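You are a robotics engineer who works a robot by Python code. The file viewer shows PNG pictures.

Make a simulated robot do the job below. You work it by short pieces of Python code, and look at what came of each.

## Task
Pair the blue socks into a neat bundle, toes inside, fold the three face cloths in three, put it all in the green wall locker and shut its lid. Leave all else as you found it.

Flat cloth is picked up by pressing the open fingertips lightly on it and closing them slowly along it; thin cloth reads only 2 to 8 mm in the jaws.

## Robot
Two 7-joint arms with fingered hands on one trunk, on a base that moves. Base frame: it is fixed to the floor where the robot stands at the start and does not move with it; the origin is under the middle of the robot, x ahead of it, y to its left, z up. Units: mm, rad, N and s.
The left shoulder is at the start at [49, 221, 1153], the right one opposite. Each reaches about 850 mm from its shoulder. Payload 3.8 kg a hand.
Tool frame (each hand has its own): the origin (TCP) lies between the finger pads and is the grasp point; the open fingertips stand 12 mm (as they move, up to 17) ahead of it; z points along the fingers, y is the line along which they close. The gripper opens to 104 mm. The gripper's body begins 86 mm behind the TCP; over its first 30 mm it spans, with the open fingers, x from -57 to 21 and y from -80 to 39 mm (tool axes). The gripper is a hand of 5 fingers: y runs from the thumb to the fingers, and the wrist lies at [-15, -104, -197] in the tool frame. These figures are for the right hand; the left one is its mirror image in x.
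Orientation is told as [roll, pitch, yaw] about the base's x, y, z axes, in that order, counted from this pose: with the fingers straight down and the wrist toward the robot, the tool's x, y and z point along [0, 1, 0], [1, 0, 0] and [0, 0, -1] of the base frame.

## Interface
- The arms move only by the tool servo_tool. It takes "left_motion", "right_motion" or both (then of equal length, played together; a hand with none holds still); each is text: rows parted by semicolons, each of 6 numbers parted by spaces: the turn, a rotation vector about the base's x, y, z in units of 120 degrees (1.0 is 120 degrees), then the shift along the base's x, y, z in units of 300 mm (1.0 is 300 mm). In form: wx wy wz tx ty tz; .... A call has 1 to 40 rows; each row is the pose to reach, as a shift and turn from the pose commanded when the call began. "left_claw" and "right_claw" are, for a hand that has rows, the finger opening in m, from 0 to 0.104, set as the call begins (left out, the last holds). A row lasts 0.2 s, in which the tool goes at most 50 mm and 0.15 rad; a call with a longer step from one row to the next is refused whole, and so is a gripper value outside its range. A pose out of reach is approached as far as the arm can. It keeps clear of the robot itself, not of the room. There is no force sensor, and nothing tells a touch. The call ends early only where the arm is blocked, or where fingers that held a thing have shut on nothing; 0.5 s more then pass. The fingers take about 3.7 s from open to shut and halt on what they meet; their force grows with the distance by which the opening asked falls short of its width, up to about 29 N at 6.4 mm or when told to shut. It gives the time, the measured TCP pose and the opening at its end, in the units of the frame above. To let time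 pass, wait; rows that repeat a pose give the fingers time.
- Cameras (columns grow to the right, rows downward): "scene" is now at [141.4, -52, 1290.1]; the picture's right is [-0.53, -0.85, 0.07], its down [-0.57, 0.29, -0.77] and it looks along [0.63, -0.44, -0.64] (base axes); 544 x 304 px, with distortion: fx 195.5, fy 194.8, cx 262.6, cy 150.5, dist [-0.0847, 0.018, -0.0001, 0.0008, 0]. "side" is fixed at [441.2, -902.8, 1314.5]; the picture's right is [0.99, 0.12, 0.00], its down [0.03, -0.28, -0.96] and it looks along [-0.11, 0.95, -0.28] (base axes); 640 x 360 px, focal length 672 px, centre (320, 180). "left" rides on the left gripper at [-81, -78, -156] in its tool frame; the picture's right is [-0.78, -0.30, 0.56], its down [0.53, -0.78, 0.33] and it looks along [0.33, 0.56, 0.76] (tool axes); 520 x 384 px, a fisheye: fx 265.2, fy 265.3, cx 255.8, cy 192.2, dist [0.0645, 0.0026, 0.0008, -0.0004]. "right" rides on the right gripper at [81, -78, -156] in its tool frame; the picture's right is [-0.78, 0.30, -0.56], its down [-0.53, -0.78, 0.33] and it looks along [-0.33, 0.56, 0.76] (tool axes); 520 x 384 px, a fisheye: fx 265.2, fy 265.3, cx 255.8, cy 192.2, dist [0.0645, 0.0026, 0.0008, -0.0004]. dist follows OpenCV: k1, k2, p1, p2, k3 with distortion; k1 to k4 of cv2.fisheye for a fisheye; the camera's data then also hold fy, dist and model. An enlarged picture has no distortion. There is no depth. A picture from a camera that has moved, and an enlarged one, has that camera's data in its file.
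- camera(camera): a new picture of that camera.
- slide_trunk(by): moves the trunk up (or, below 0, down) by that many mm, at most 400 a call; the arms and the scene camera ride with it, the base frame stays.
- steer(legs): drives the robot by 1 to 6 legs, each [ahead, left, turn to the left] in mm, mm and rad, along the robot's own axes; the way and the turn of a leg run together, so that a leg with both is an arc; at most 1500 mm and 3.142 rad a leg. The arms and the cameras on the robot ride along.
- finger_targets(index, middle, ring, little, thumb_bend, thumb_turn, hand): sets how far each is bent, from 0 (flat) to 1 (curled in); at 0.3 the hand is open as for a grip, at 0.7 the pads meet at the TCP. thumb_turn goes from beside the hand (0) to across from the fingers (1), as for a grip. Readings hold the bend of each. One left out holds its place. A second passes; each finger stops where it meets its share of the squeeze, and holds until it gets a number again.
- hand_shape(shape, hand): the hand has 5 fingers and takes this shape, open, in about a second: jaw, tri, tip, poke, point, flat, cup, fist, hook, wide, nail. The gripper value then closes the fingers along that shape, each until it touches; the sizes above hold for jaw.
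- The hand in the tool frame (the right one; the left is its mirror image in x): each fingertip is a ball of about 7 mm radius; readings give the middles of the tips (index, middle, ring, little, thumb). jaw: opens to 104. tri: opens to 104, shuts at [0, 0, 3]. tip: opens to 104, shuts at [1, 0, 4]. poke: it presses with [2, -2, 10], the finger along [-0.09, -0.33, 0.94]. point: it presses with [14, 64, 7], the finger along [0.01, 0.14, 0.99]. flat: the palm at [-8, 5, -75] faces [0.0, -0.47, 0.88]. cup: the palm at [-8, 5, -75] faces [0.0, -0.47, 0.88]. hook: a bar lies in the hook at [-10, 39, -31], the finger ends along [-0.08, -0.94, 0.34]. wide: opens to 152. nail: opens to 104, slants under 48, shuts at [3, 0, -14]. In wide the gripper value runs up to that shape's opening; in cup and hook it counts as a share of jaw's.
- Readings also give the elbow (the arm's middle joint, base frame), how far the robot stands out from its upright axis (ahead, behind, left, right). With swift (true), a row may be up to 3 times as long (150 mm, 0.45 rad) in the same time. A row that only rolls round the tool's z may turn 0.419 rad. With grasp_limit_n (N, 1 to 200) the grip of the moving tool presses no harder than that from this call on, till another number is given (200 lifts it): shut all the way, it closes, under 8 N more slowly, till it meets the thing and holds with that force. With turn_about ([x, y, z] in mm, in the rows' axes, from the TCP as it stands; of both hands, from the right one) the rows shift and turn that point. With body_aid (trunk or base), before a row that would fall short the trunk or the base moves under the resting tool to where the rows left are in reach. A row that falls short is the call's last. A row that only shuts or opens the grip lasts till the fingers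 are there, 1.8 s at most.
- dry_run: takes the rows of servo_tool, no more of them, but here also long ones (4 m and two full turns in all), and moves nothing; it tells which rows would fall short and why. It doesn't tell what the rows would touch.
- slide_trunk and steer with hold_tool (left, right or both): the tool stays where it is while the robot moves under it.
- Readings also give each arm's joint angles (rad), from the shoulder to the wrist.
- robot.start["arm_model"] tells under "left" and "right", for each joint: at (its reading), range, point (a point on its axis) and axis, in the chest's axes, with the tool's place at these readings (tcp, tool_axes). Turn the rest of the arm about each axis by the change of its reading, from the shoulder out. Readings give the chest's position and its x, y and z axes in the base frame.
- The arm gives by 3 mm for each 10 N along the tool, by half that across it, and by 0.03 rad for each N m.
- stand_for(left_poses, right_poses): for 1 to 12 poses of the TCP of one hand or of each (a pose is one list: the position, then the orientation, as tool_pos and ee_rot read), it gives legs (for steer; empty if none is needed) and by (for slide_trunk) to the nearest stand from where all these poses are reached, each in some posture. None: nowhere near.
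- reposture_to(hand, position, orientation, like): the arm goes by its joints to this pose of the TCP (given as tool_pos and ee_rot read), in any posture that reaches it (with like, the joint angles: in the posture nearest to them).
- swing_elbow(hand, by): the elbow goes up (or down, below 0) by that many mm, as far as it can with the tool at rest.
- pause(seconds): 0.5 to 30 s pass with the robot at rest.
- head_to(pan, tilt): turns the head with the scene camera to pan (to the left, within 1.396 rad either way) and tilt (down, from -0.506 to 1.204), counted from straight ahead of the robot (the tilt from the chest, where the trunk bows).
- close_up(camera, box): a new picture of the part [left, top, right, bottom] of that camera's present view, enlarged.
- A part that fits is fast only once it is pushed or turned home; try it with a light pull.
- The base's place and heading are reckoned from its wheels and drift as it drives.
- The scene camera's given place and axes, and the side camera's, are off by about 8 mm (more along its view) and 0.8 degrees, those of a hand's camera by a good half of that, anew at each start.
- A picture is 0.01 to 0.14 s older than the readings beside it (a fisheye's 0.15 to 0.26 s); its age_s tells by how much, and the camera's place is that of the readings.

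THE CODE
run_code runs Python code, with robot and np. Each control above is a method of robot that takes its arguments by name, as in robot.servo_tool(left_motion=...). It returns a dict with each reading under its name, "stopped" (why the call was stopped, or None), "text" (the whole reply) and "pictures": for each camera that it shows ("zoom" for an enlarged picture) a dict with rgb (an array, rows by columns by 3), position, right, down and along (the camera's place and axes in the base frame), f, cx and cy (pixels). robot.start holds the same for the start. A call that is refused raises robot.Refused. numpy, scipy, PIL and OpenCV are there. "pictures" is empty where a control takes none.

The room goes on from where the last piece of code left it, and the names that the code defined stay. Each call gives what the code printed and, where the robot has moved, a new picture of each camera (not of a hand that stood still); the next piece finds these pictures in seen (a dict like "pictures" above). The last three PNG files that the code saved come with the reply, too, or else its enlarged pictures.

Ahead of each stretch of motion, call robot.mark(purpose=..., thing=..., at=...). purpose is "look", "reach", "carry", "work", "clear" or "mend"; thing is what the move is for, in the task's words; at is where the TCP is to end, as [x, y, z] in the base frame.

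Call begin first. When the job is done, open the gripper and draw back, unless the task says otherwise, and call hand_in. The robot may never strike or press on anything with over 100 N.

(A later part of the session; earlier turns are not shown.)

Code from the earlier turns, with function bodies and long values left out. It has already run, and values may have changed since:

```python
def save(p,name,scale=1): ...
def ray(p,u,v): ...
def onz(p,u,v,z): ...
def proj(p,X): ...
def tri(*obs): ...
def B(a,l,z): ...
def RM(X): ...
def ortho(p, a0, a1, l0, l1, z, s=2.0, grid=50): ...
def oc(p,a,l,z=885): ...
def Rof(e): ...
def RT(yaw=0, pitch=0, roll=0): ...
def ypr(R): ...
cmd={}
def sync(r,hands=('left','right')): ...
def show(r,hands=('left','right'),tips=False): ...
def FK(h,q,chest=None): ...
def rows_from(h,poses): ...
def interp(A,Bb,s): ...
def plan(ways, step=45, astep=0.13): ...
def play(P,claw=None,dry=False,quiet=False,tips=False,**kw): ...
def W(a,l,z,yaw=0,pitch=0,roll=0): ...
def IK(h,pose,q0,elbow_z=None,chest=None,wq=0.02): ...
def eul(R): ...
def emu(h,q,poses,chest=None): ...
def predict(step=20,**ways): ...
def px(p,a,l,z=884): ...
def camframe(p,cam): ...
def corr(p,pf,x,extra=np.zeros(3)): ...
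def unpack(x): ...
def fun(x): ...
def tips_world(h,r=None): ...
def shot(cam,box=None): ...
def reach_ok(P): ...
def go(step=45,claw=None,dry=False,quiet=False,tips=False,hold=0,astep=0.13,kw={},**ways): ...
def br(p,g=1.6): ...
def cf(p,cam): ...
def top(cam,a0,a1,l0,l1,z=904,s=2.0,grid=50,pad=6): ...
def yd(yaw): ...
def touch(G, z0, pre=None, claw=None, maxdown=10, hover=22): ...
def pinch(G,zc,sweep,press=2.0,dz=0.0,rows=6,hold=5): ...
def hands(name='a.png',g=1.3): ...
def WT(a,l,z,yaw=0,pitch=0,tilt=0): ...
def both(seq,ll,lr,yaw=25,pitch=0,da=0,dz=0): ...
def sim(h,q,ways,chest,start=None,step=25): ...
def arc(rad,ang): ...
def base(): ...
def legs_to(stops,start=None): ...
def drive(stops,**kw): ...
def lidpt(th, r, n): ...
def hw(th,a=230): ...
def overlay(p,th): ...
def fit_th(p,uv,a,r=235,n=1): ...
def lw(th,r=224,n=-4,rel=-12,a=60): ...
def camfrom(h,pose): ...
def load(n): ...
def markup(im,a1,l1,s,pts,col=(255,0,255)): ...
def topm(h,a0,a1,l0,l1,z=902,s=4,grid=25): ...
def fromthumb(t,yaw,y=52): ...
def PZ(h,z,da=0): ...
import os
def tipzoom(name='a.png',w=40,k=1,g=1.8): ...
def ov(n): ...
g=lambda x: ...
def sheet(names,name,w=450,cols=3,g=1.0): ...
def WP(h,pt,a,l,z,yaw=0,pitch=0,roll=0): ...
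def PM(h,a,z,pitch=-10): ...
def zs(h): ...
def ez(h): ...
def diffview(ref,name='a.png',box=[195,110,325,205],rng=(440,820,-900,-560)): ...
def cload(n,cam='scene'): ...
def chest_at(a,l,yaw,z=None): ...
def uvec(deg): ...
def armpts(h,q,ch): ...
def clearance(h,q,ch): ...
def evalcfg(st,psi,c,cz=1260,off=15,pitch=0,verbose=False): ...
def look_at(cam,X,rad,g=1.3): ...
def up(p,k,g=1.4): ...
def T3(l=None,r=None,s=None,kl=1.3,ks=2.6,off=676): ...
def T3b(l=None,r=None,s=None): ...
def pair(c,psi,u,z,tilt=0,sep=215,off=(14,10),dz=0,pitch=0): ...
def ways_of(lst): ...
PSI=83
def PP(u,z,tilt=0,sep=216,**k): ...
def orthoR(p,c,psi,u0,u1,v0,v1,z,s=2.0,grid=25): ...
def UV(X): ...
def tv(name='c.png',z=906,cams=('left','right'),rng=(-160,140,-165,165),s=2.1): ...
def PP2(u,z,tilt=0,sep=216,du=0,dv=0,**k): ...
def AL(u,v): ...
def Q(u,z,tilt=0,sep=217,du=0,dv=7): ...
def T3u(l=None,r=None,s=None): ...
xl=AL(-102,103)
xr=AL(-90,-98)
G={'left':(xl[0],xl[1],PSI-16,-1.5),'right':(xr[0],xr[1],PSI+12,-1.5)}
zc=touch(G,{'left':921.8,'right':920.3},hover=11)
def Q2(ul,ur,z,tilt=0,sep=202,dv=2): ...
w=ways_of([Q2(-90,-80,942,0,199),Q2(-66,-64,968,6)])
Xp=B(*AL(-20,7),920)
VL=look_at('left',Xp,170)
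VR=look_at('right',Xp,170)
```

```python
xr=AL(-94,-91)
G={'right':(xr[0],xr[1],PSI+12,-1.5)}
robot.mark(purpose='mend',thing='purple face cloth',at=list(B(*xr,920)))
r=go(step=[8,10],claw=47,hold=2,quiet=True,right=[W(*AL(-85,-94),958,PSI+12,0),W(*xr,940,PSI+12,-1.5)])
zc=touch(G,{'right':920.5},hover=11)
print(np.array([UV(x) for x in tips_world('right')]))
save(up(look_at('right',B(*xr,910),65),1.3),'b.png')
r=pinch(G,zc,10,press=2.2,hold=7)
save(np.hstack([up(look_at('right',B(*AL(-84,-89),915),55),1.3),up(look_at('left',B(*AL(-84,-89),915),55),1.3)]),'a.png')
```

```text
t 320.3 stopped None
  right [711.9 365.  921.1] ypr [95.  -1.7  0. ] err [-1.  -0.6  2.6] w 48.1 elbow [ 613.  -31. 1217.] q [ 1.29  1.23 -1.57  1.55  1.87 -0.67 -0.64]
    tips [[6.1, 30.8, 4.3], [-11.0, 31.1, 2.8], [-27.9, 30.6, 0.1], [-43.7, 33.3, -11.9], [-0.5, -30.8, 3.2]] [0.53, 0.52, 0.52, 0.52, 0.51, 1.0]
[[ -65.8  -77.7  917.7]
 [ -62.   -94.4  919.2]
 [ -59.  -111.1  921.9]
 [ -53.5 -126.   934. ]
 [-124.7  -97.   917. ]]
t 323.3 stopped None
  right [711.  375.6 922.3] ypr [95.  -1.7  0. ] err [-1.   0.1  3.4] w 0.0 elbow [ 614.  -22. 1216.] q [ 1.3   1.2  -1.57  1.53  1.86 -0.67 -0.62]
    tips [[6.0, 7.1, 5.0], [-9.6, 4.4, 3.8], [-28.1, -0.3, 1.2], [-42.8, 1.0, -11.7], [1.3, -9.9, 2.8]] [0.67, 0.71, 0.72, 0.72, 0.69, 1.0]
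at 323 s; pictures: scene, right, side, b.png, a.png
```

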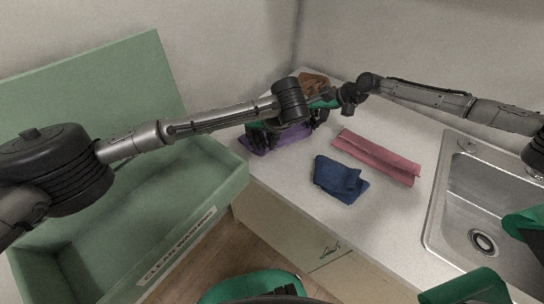

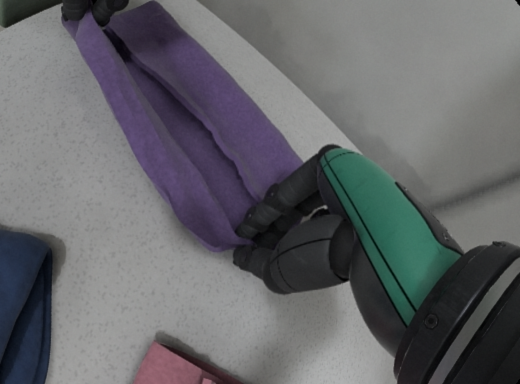

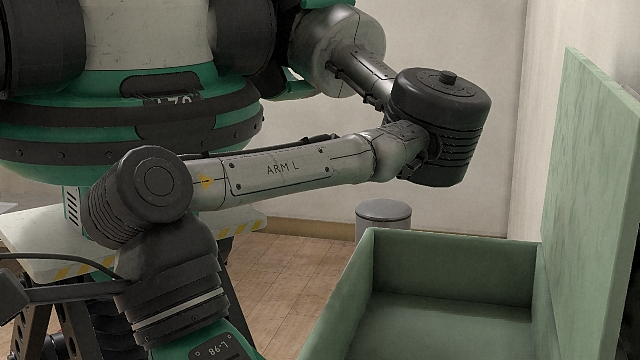

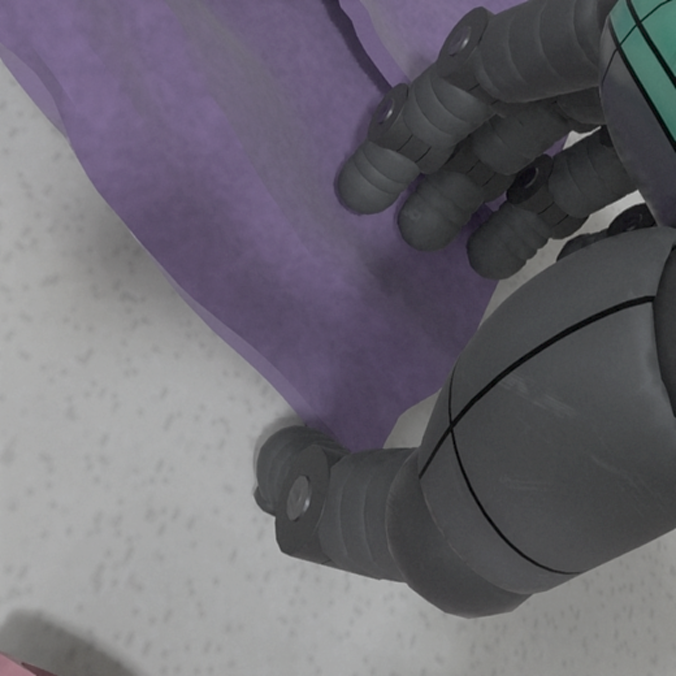

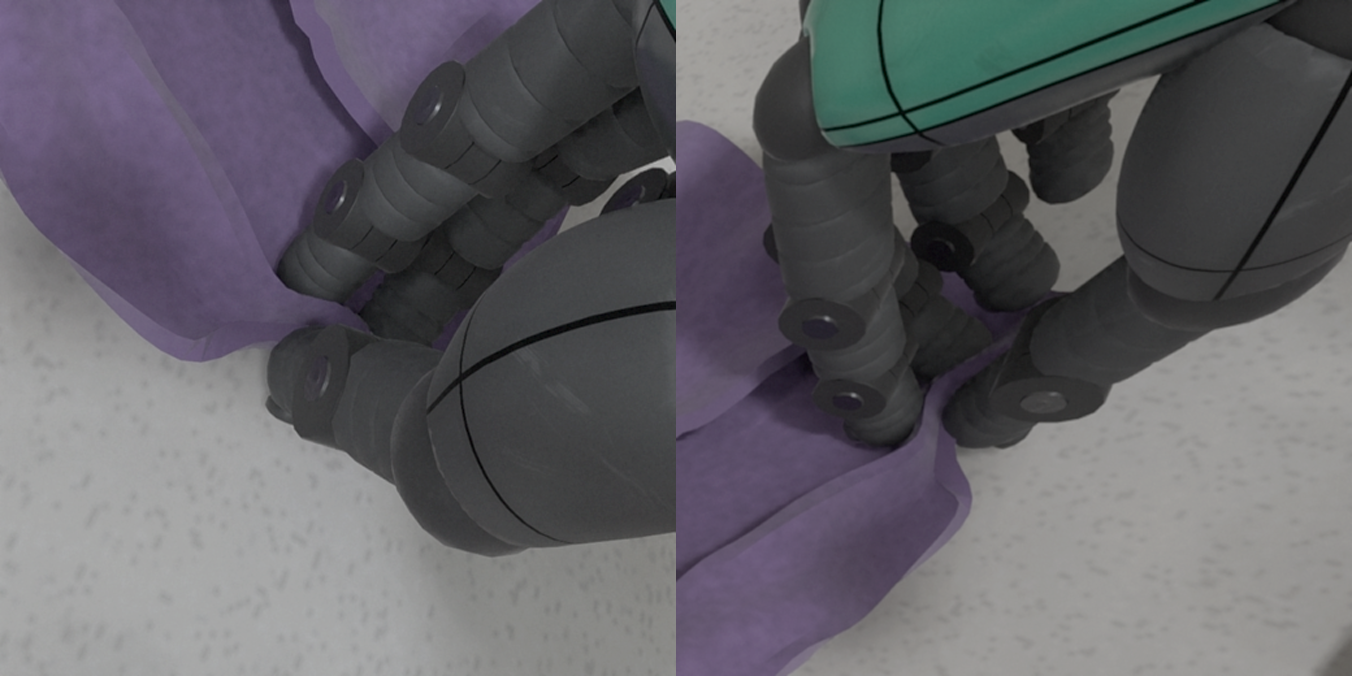

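```python
robot.mark(purpose='work',thing='purple face cloth',at=list(B(*AL(12,8),946)))
w=ways_of([PP2(-75,955,2,194,14,6,off=(16,12),dz=26),Q2(-55,-62,968,6,196,7),Q2(-22,-34,974,12,196,9),Q2(6,-12,964,17,196,11),Q2(25,1,947,16,196,12)])
predict(**w)
r=go(step=[10,14,16,16,14],tips=True,**w)
Xp=B(*AL(-10,7),920)
VL=look_at('left',Xp,150); VR=look_at('right',Xp,150)
save(np.hstack([up(VL,1.3),up(VR,1.3)]),'a.png')
tv(rng=(-110,100,-165,165),z=910)
```

```text
left end q [ 1.29  0.06 -1.41  1.23  0.86 -1.45  1.42] elbow [ 154.  517. 1168.] min z 1168.0 l range 493.0 518.0 max q2 0.06 q6 -1.68 q4 1.46
right end q [ 1.46  0.7  -1.59  0.97  1.78 -1.1  -0.52] elbow [ 605.  125. 1220.] min z 1219.0 l range -17.0 125.0 max q2 1.18 q6 -1.14 q4 1.51
t 326.5 stopped None
  left [527.9 506.4 946.9] ypr [66.4 15.6 -4.6] err [ 0.1 -1.8 -0.1] w 0.0 elbow [ 154.  517. 1168.] q [ 1.28  0.06 -1.41  1.23  0.86 -1.45  1.43]
    tips [[-7.1, 6.9, 4.9], [10.9, 4.0, 2.7], [27.5, 0.6, 1.0], [43.2, 1.0, -12.2], [-1.3, -7.7, 3.7]] [0.67, 0.71, 0.72, 0.72, 0.7, 1.0]
  right [718.5 459.8 947.3] ypr [95.5 15.5  3.3] err [-0.9 -0.7  0.3] w 0.0 elbow [ 606.  122. 1217.] q [ 1.44  0.71 -1.56  0.99  1.74 -1.1  -0.5 ]
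    tips [[6.0, 7.1, 5.0], [-9.6, 4.4, 3.8], [-28.1, -0.3, 1.2], [-42.8, 1.0, -11.7], [2.3, -8.7, 3.0]] [0.67, 0.71, 0.72, 0.72, 0.69, 1.0]
at 327 s; pictures: scene, right, left, side, a.png, c.png
```

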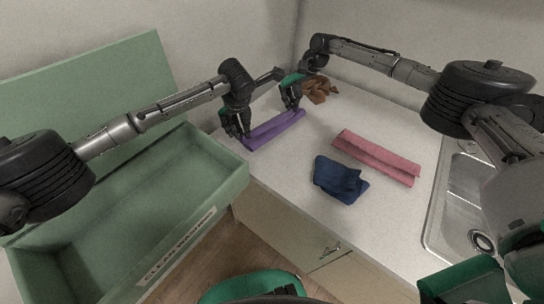

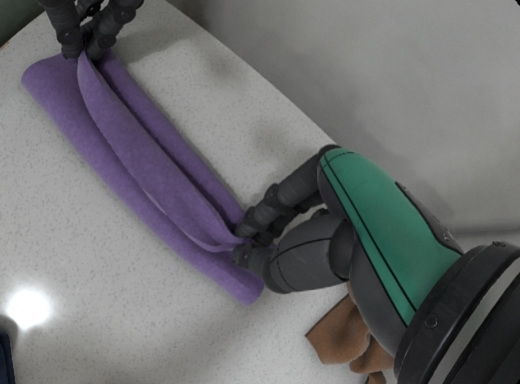

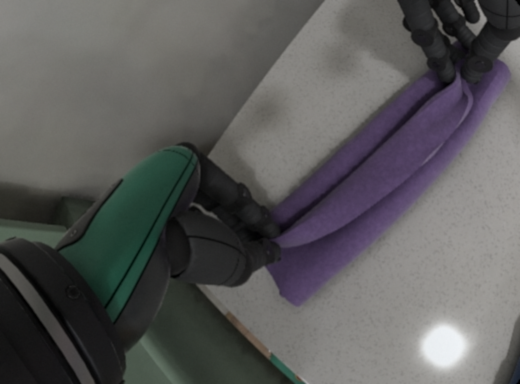

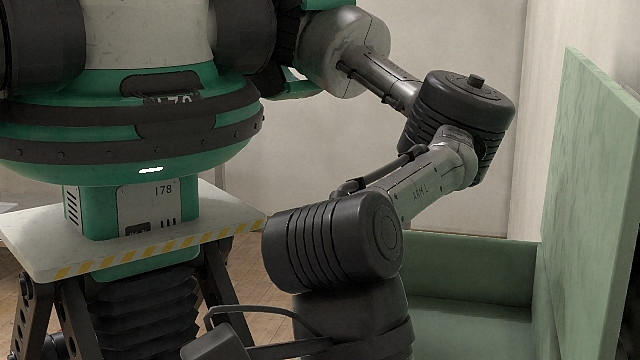

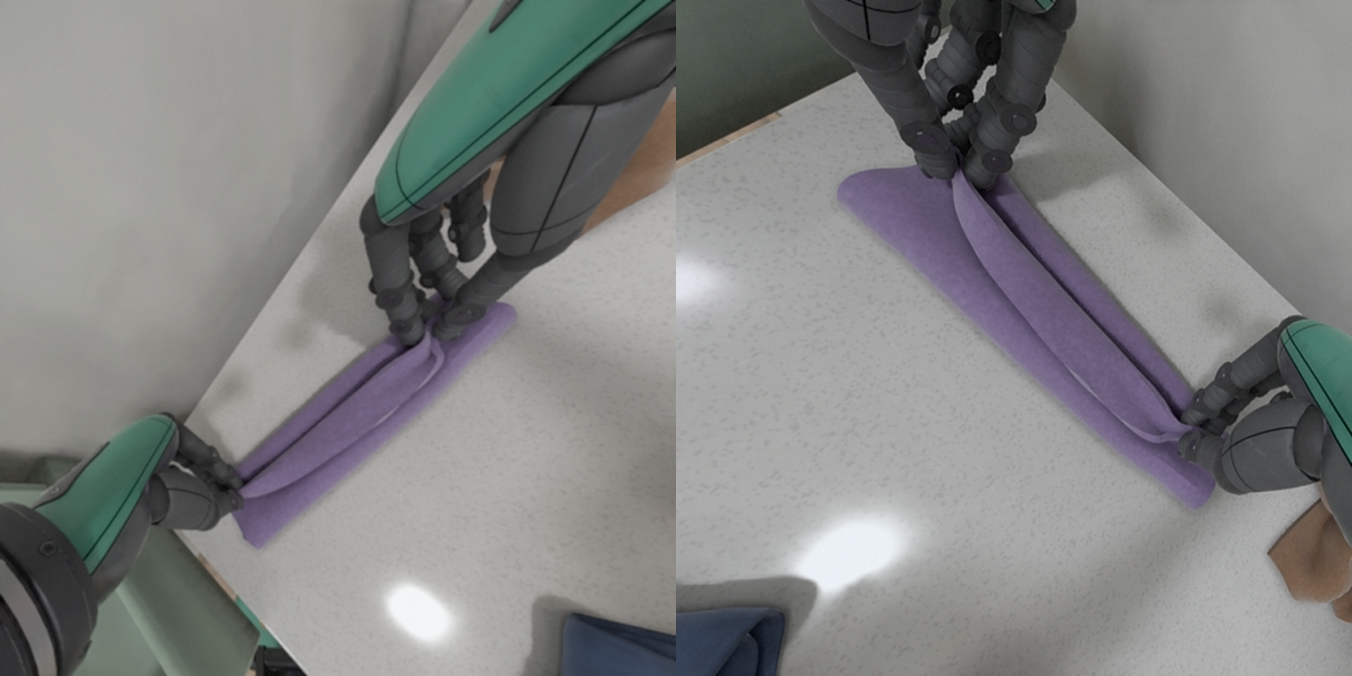

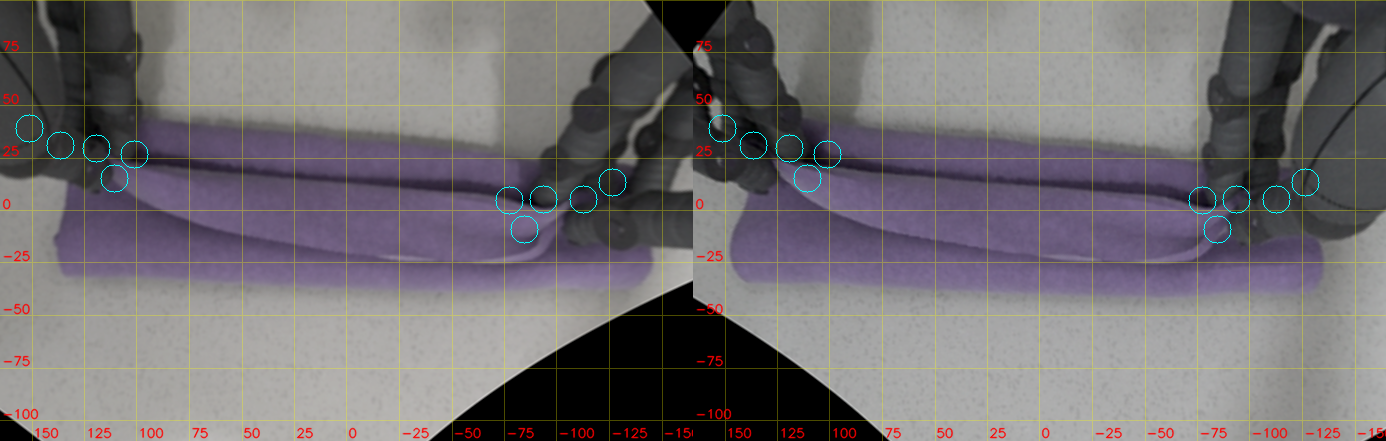

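```python
robot.mark(purpose='clear',thing='purple face cloth',at=list(B(*AL(8,12),985)))
w=ways_of([Q2(23,-2,950,12,198,12),Q2(18,-4,966,5,202,12),Q2(10,-4,990,0,206,12)])
r=go(step=[3,5,15],claw=56,tips=True,**w)
Xp=B(*AL(0,7),920)
VL=look_at('left',Xp,150); VR=look_at('right',Xp,150); VS=look_at('scene',Xp,160)
save(np.hstack([up(VL,1.3),up(VR,1.3)]),'a.png'); save(up(VS,2.4),'b.png')
tv(rng=(-110,100,-165,165),z=912)
```

```text
t 328.7 stopped None
  left [521.3 492.6 990.5] ypr [67.1  0.   0. ] err [ 0.2 -1.4  0.5] w 55.9 elbow [ 159.  520. 1187.] q [ 1.36  0.06 -1.49  1.44  0.66 -1.62  1.6 ]
    tips [[-6.1, 34.7, 2.9], [11.3, 35.1, 3.9], [27.9, 34.7, 1.1], [43.3, 38.0, -12.4], [0.1, -36.2, 3.3]] [0.48, 0.48, 0.49, 0.49, 0.49, 1.0]
  right [723.1 454.1 990.8] ypr [94.9  0.  -0.2] err [-0.7 -0.9  0.8] w 55.9 elbow [ 621.   49. 1226.] q [ 1.43  0.97 -1.5   1.31  1.79 -0.88 -0.51]
    tips [[5.7, 35.5, 4.1], [-11.6, 34.2, 3.7], [-26.9, 34.6, -0.2], [-41.8, 36.6, -12.7], [0.5, -36.2, 3.2]] [0.48, 0.48, 0.49, 0.49, 0.49, 1.0]
at 329 s; pictures: scene, right, left, side, a.png, b.png, c.png
```

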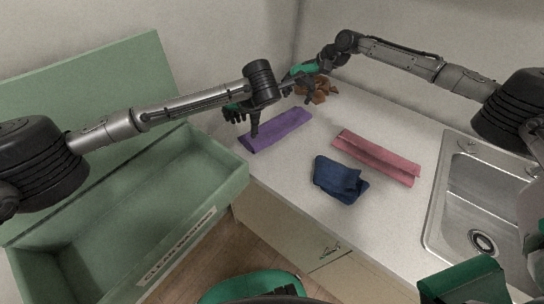

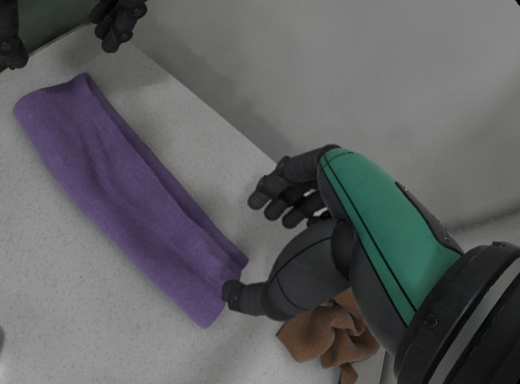

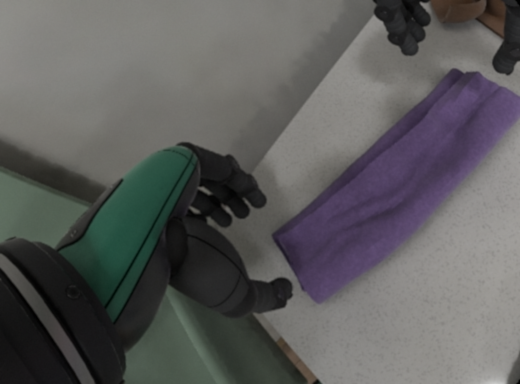

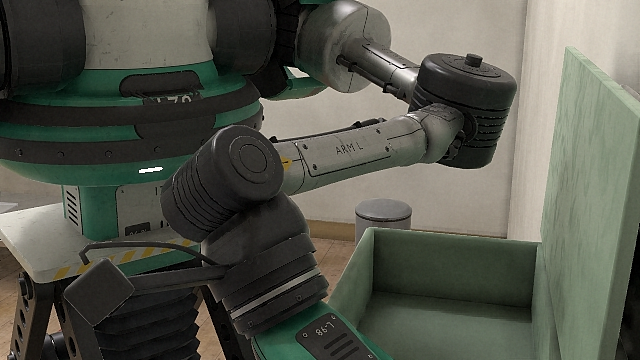

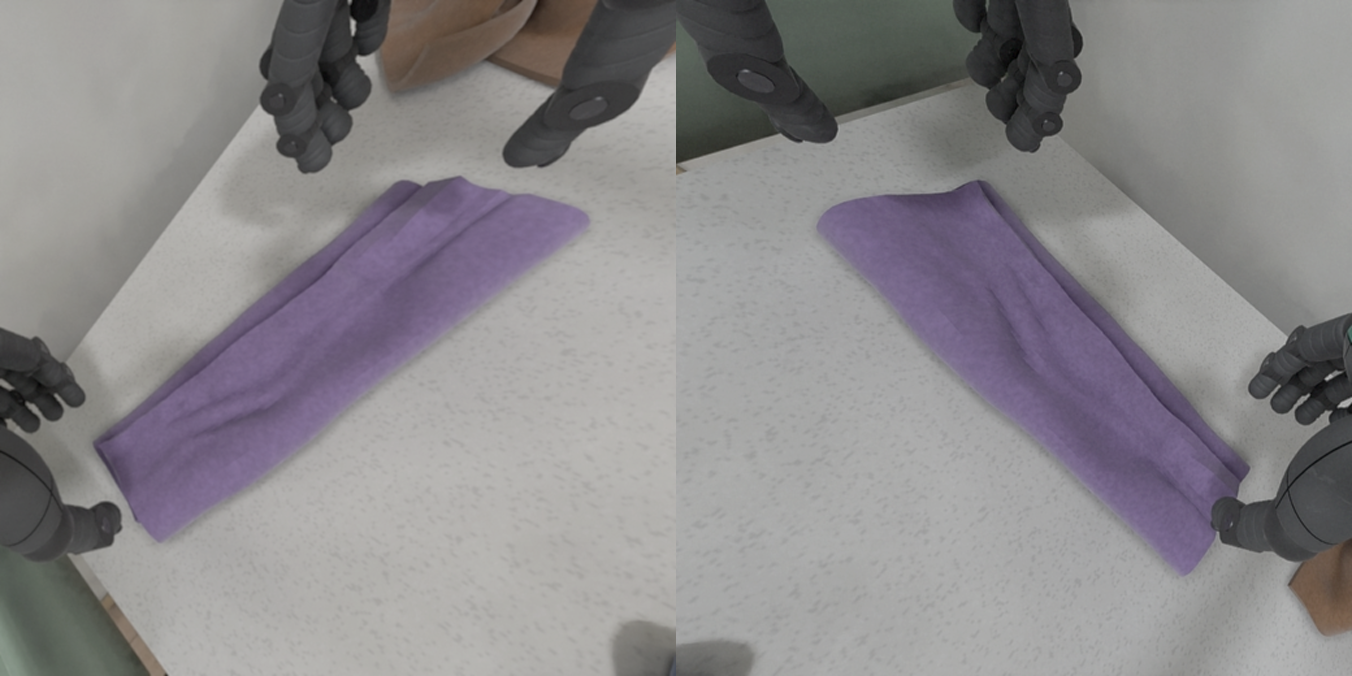

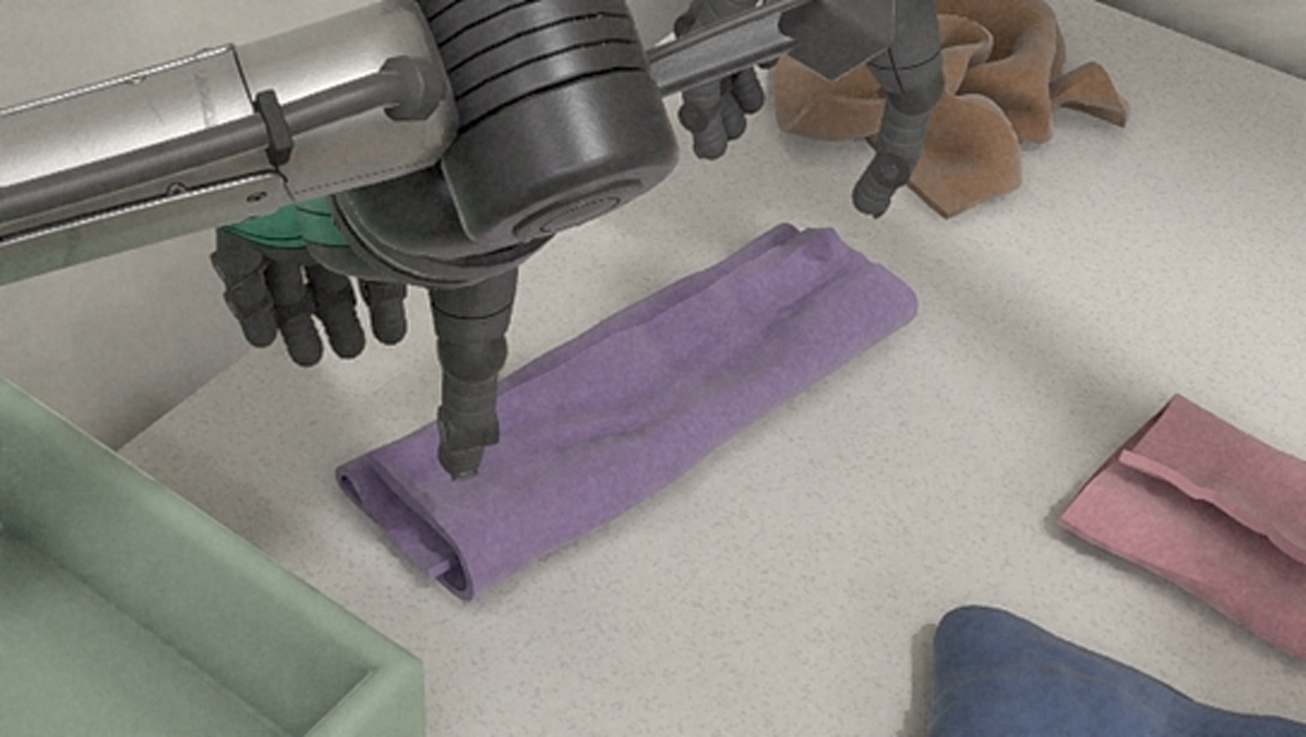

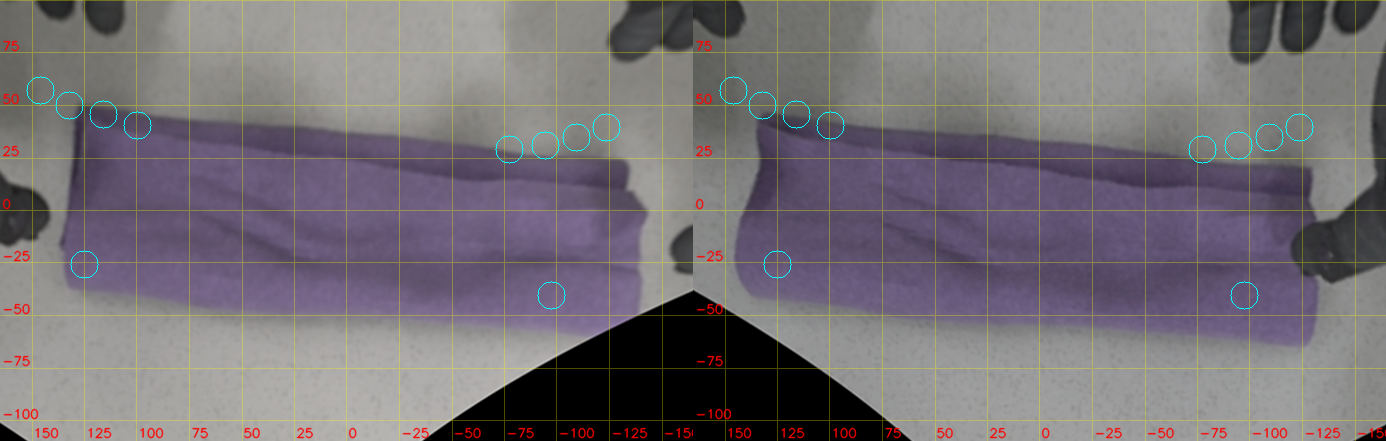

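```python
Xp=B(930,470,920)
VL=look_at('left',Xp,135); VR=look_at('right',Xp,135); VS=look_at('scene',Xp,140)
save(np.hstack([up(VL,1.3),up(VR,1.3)]),'a.png'); save(up(VS,2.4),'b.png')
old=[n for n in sorted(x[:-4] for x in os.listdir('pics') if x.endswith('png')) if n.endswith('right')][-12:]
print(old)
save(np.hstack([ortho(VS,790,1080,310,620,908,2.2,25),ortho(VR,790,1080,310,620,908,2.2,25)]),'c.png')
```

```text
['920_right', '922_right', '927_right', '931_right', '935_right', '940_right', '943_right', '944_right', '949_right', '954_right', '955_right', '958_right']
at 329 s; pictures: a.png, b.png, c.png
```

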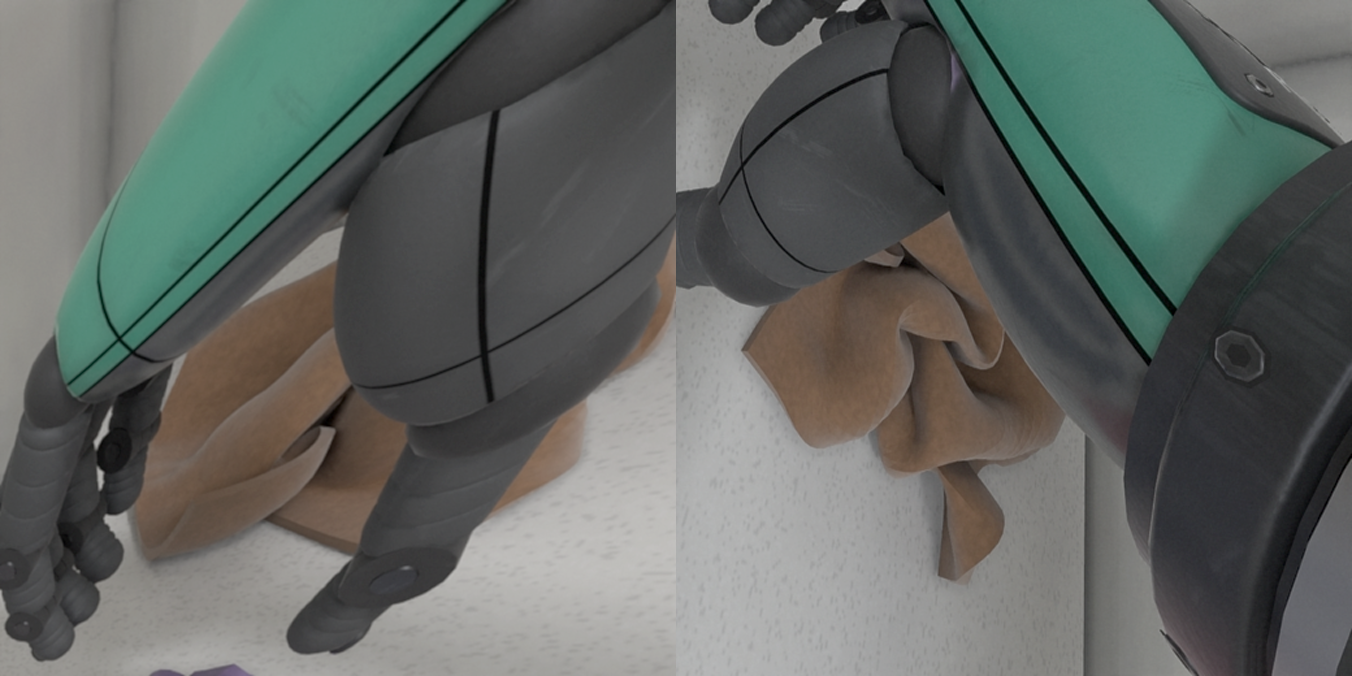

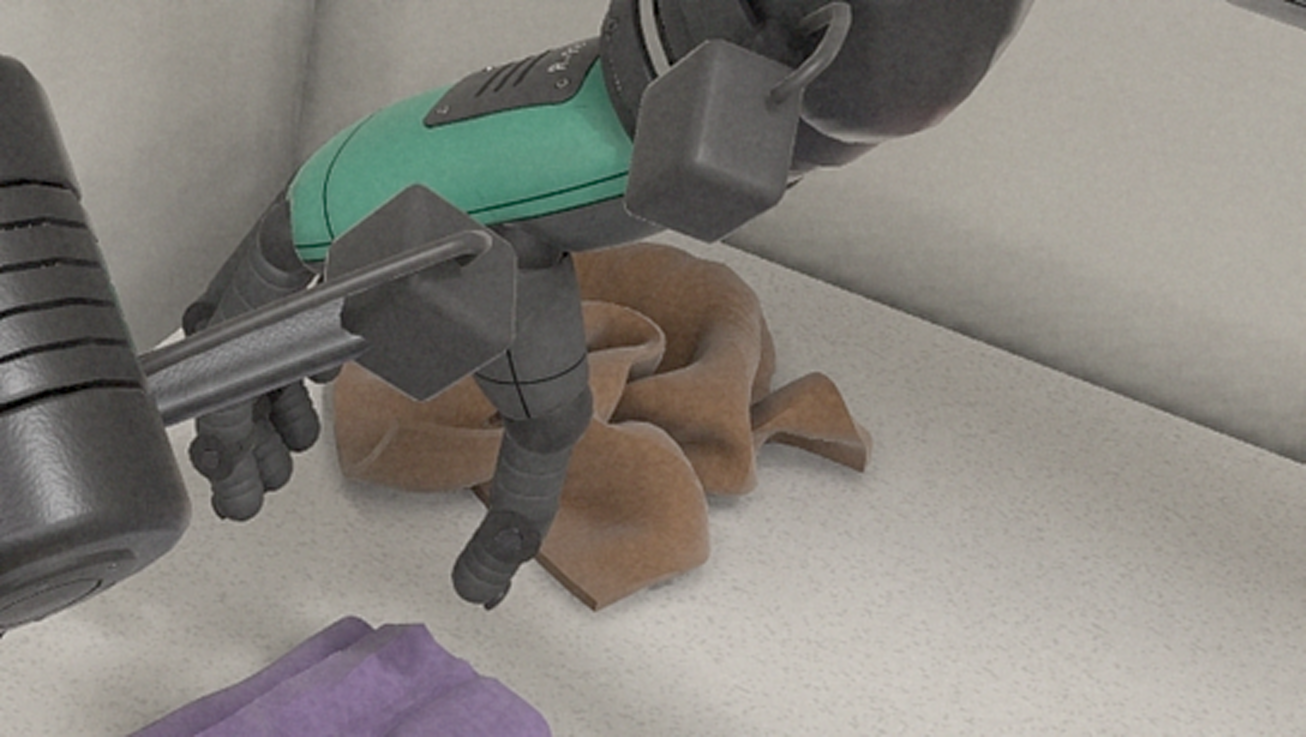

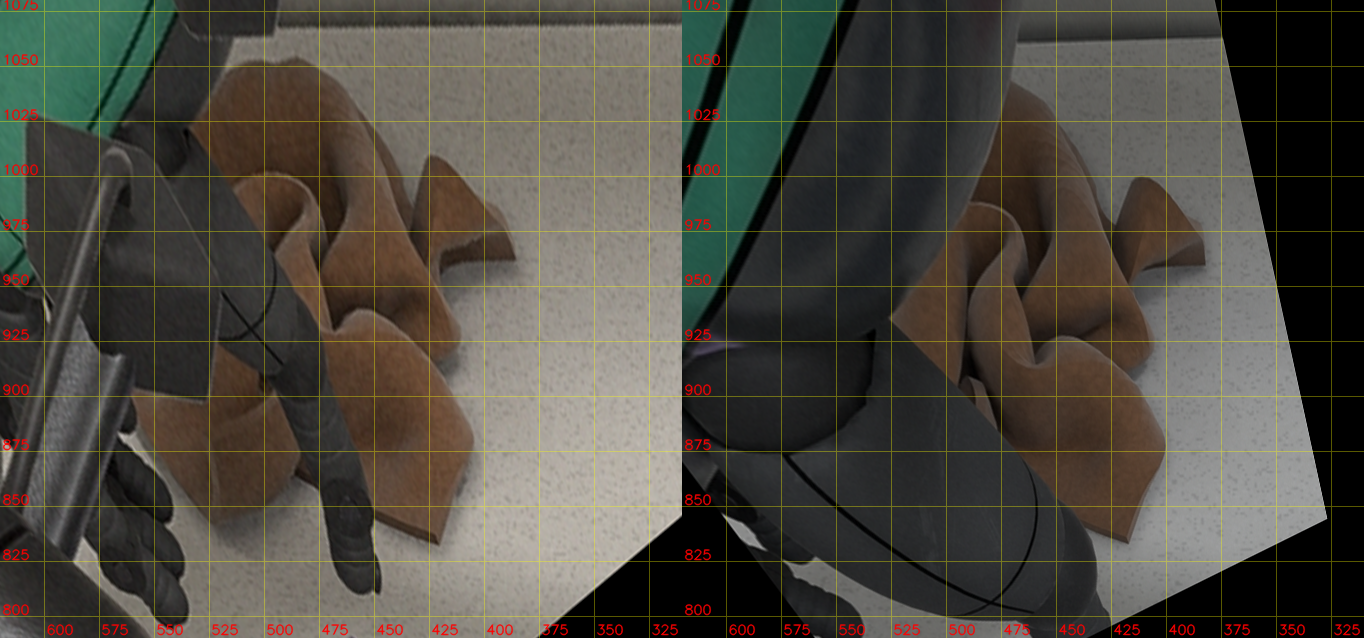

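```python
sl=AL(-80,103); sr=AL(-100,-97)
wl=[W(*AL(-50,108),975,68,-5),W(*sl,945,68,-8),W(*sl,924.5,68,-8)]
wr=[W(*AL(-65,-95),975,90,-5),W(*sr,945,88,-8),W(*sr,924.5,88,-8)]
predict(left=wl+[W(530,488,924.5,76,-8)],right=wr+[W(730,483,924.5,97,-8)])
robot.mark(purpose='reach',thing='folded purple face cloth',at=list(B(*((sl+sr)/2),924)))
r=go(step=[35,25,12],claw=22,left=wl,right=wr,tips=True)
robot.mark(purpose='work',thing='folded purple face cloth',at=list(B(627,440,924)))
r=go(step=12,left=[W(526,446,924.5,72,-8)],right=[W(724,422,924.5,93,-8)])
Xp=B(630,490,915)
VL=look_at('left',Xp,150); VR=look_at('right',Xp,150)
save(np.hstack([up(VL,1.3),up(VR,1.3)]),'a.png')
save(np.hstack([top('left',470,800,330,640,912,2.1,25),top('right',470,800,330,640,912,2.1,25)]),'c.png')
```

```text
left end q [ 1.27 -0.08 -1.64  1.28  0.49 -1.63  1.83] elbow [ 182.  486. 1159.] min z 1152.0 l range 472.0 516.0 max q2 0.04 q6 -1.74 q4 1.5
right end q [ 1.26  0.86 -1.45  1.11  2.   -0.7  -0.84] elbow [ 612.   73. 1187.] min z 1187.0 l range -61.0 73.0 max q2 1.34 q6 -0.83 q4 1.66
t 330.3 stopped None
  left [521.8 401.8 925.2] ypr [68.  -8.1  0. ] err [-0.2 -1.4  0.7] w 22.6 elbow [ 186.  468. 1139.] q [ 1.19 -0.13 -1.64  1.44  0.4  -1.73  1.82]
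    tips [[-6.2, 18.3, 4.2], [10.7, 17.6, 4.0], [28.1, 18.9, 0.5], [43.8, 21.5, -11.6], [0.0, -19.2, 3.1]] [0.62, 0.62, 0.61, 0.61, 0.61, 1.0]
  right [717.1 357.5 924.6] ypr [88.3 -7.9 -0.2] err [-1.  -1.4  0.1] w 21.1 elbow [ 606.  -57. 1220.] q [ 1.21  1.32 -1.53  1.64  1.86 -0.5  -0.57]
    tips [[5.9, 17.8, 4.5], [-10.6, 18.7, 3.8], [-27.1, 17.9, 0.2], [-42.9, 21.1, -12.1], [-1.5, -19.2, 2.7]] [0.62, 0.62, 0.62, 0.62, 0.62, 1.0]
t 331.9 stopped None
  left [526.  444.8 924.4] ypr [71.9 -7.9  0.1] err [-0.  -1.2 -0.1] w 22.6 elbow [ 181.  476. 1141.] q [ 1.2  -0.1  -1.6   1.37  0.4  -1.7   1.8 ]
  right [723.  420.9 924.6] ypr [93.1 -7.8  0.1] err [-1.  -1.1  0.1] w 21.1 elbow [ 615.    3. 1200.] q [ 1.22  1.1  -1.47  1.41  1.92 -0.6  -0.69]
at 332 s; pictures: scene, right, left, side, a.png, c.png
```

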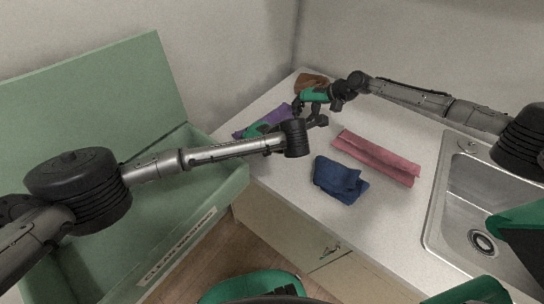

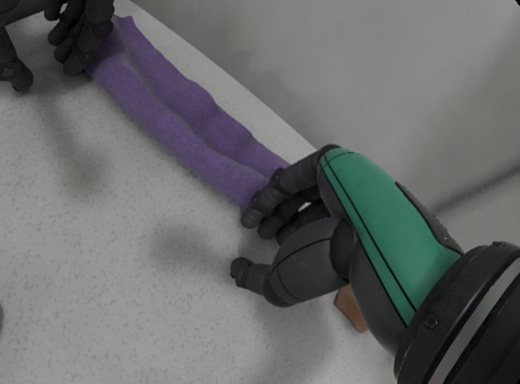

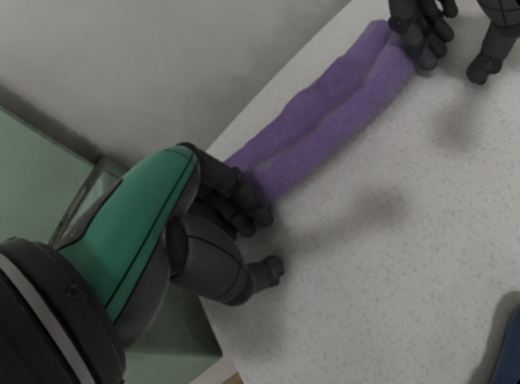

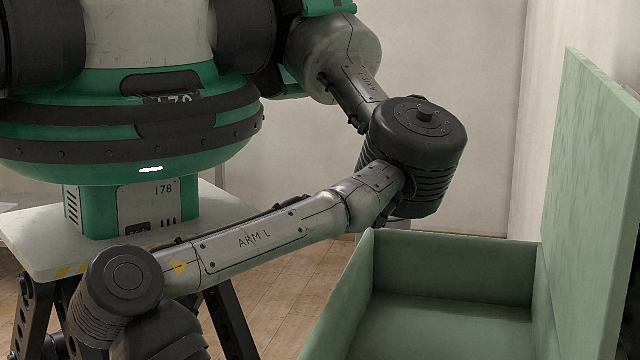

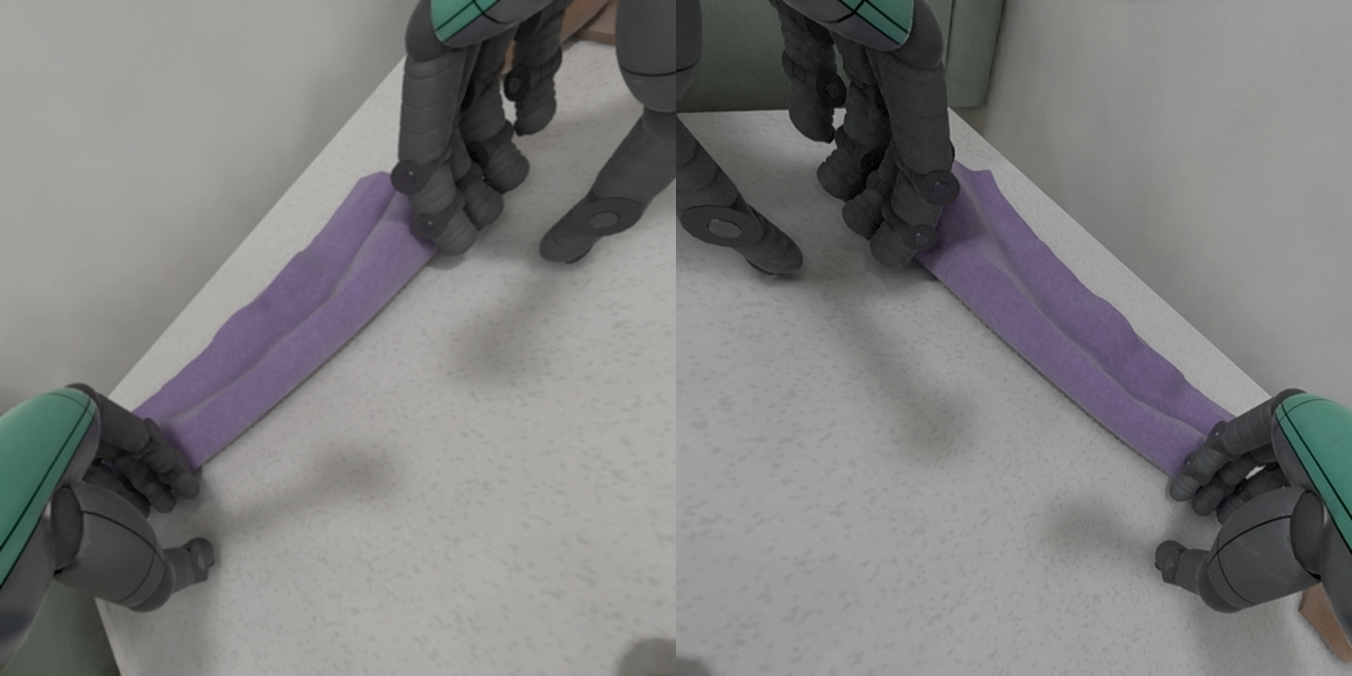

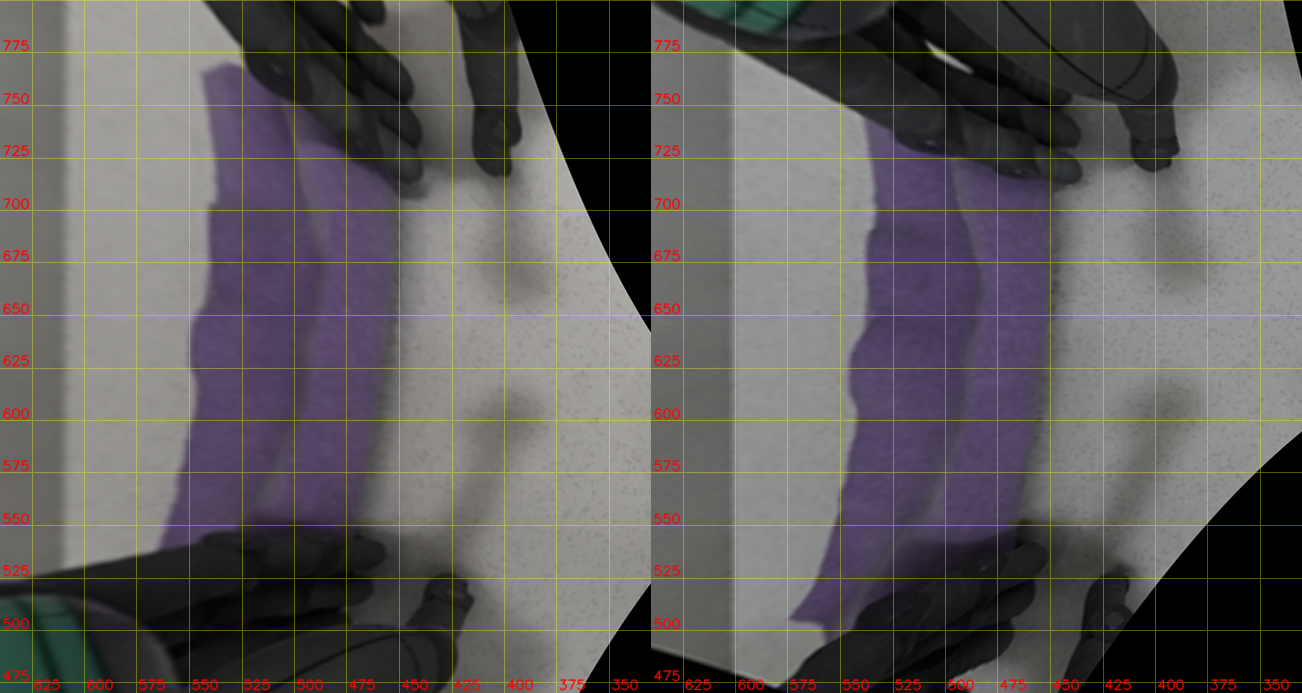

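```python
robot.mark(purpose='clear',thing='folded purple face cloth',at=list(B(625,430,985)))
r=go(step=[10,20],claw=100,left=[W(522,425,935,72,-6),W(528,440,985,72,-2)],right=[W(722,398,935,93,-6),W(728,415,985,93,-2)])
Xp=B(630,480,915)
VL=look_at('left',Xp,150); VR=look_at('right',Xp,150); VS=look_at('scene',Xp,160)
save(np.hstack([up(VL,1.3),up(VR,1.3)]),'a.png'); save(up(VS,2.4),'b.png')
save(np.hstack([top('left',470,800,330,640,912,2.1,25),top('right',470,800,330,640,912,2.1,25)]),'c.png')
```

```text
t 333.7 stopped None
  left [527.7 438.5 985.1] ypr [72.  -2.1 -0.3] err [-0.3 -1.5  0.1] w 94.7 elbow [ 187.  491. 1182.] q [ 1.35 -0.08 -1.54  1.42  0.63 -1.74  1.77]
  right [727.2 414.4 986. ] ypr [93.1 -2.  -0.1] err [-0.8 -0.6  1. ] w 96.6 elbow [ 620.    5. 1228.] q [ 1.41  1.12 -1.52  1.45  1.81 -0.81 -0.51]
at 334 s; pictures: scene, right, left, side, a.png, b.png, c.png
```

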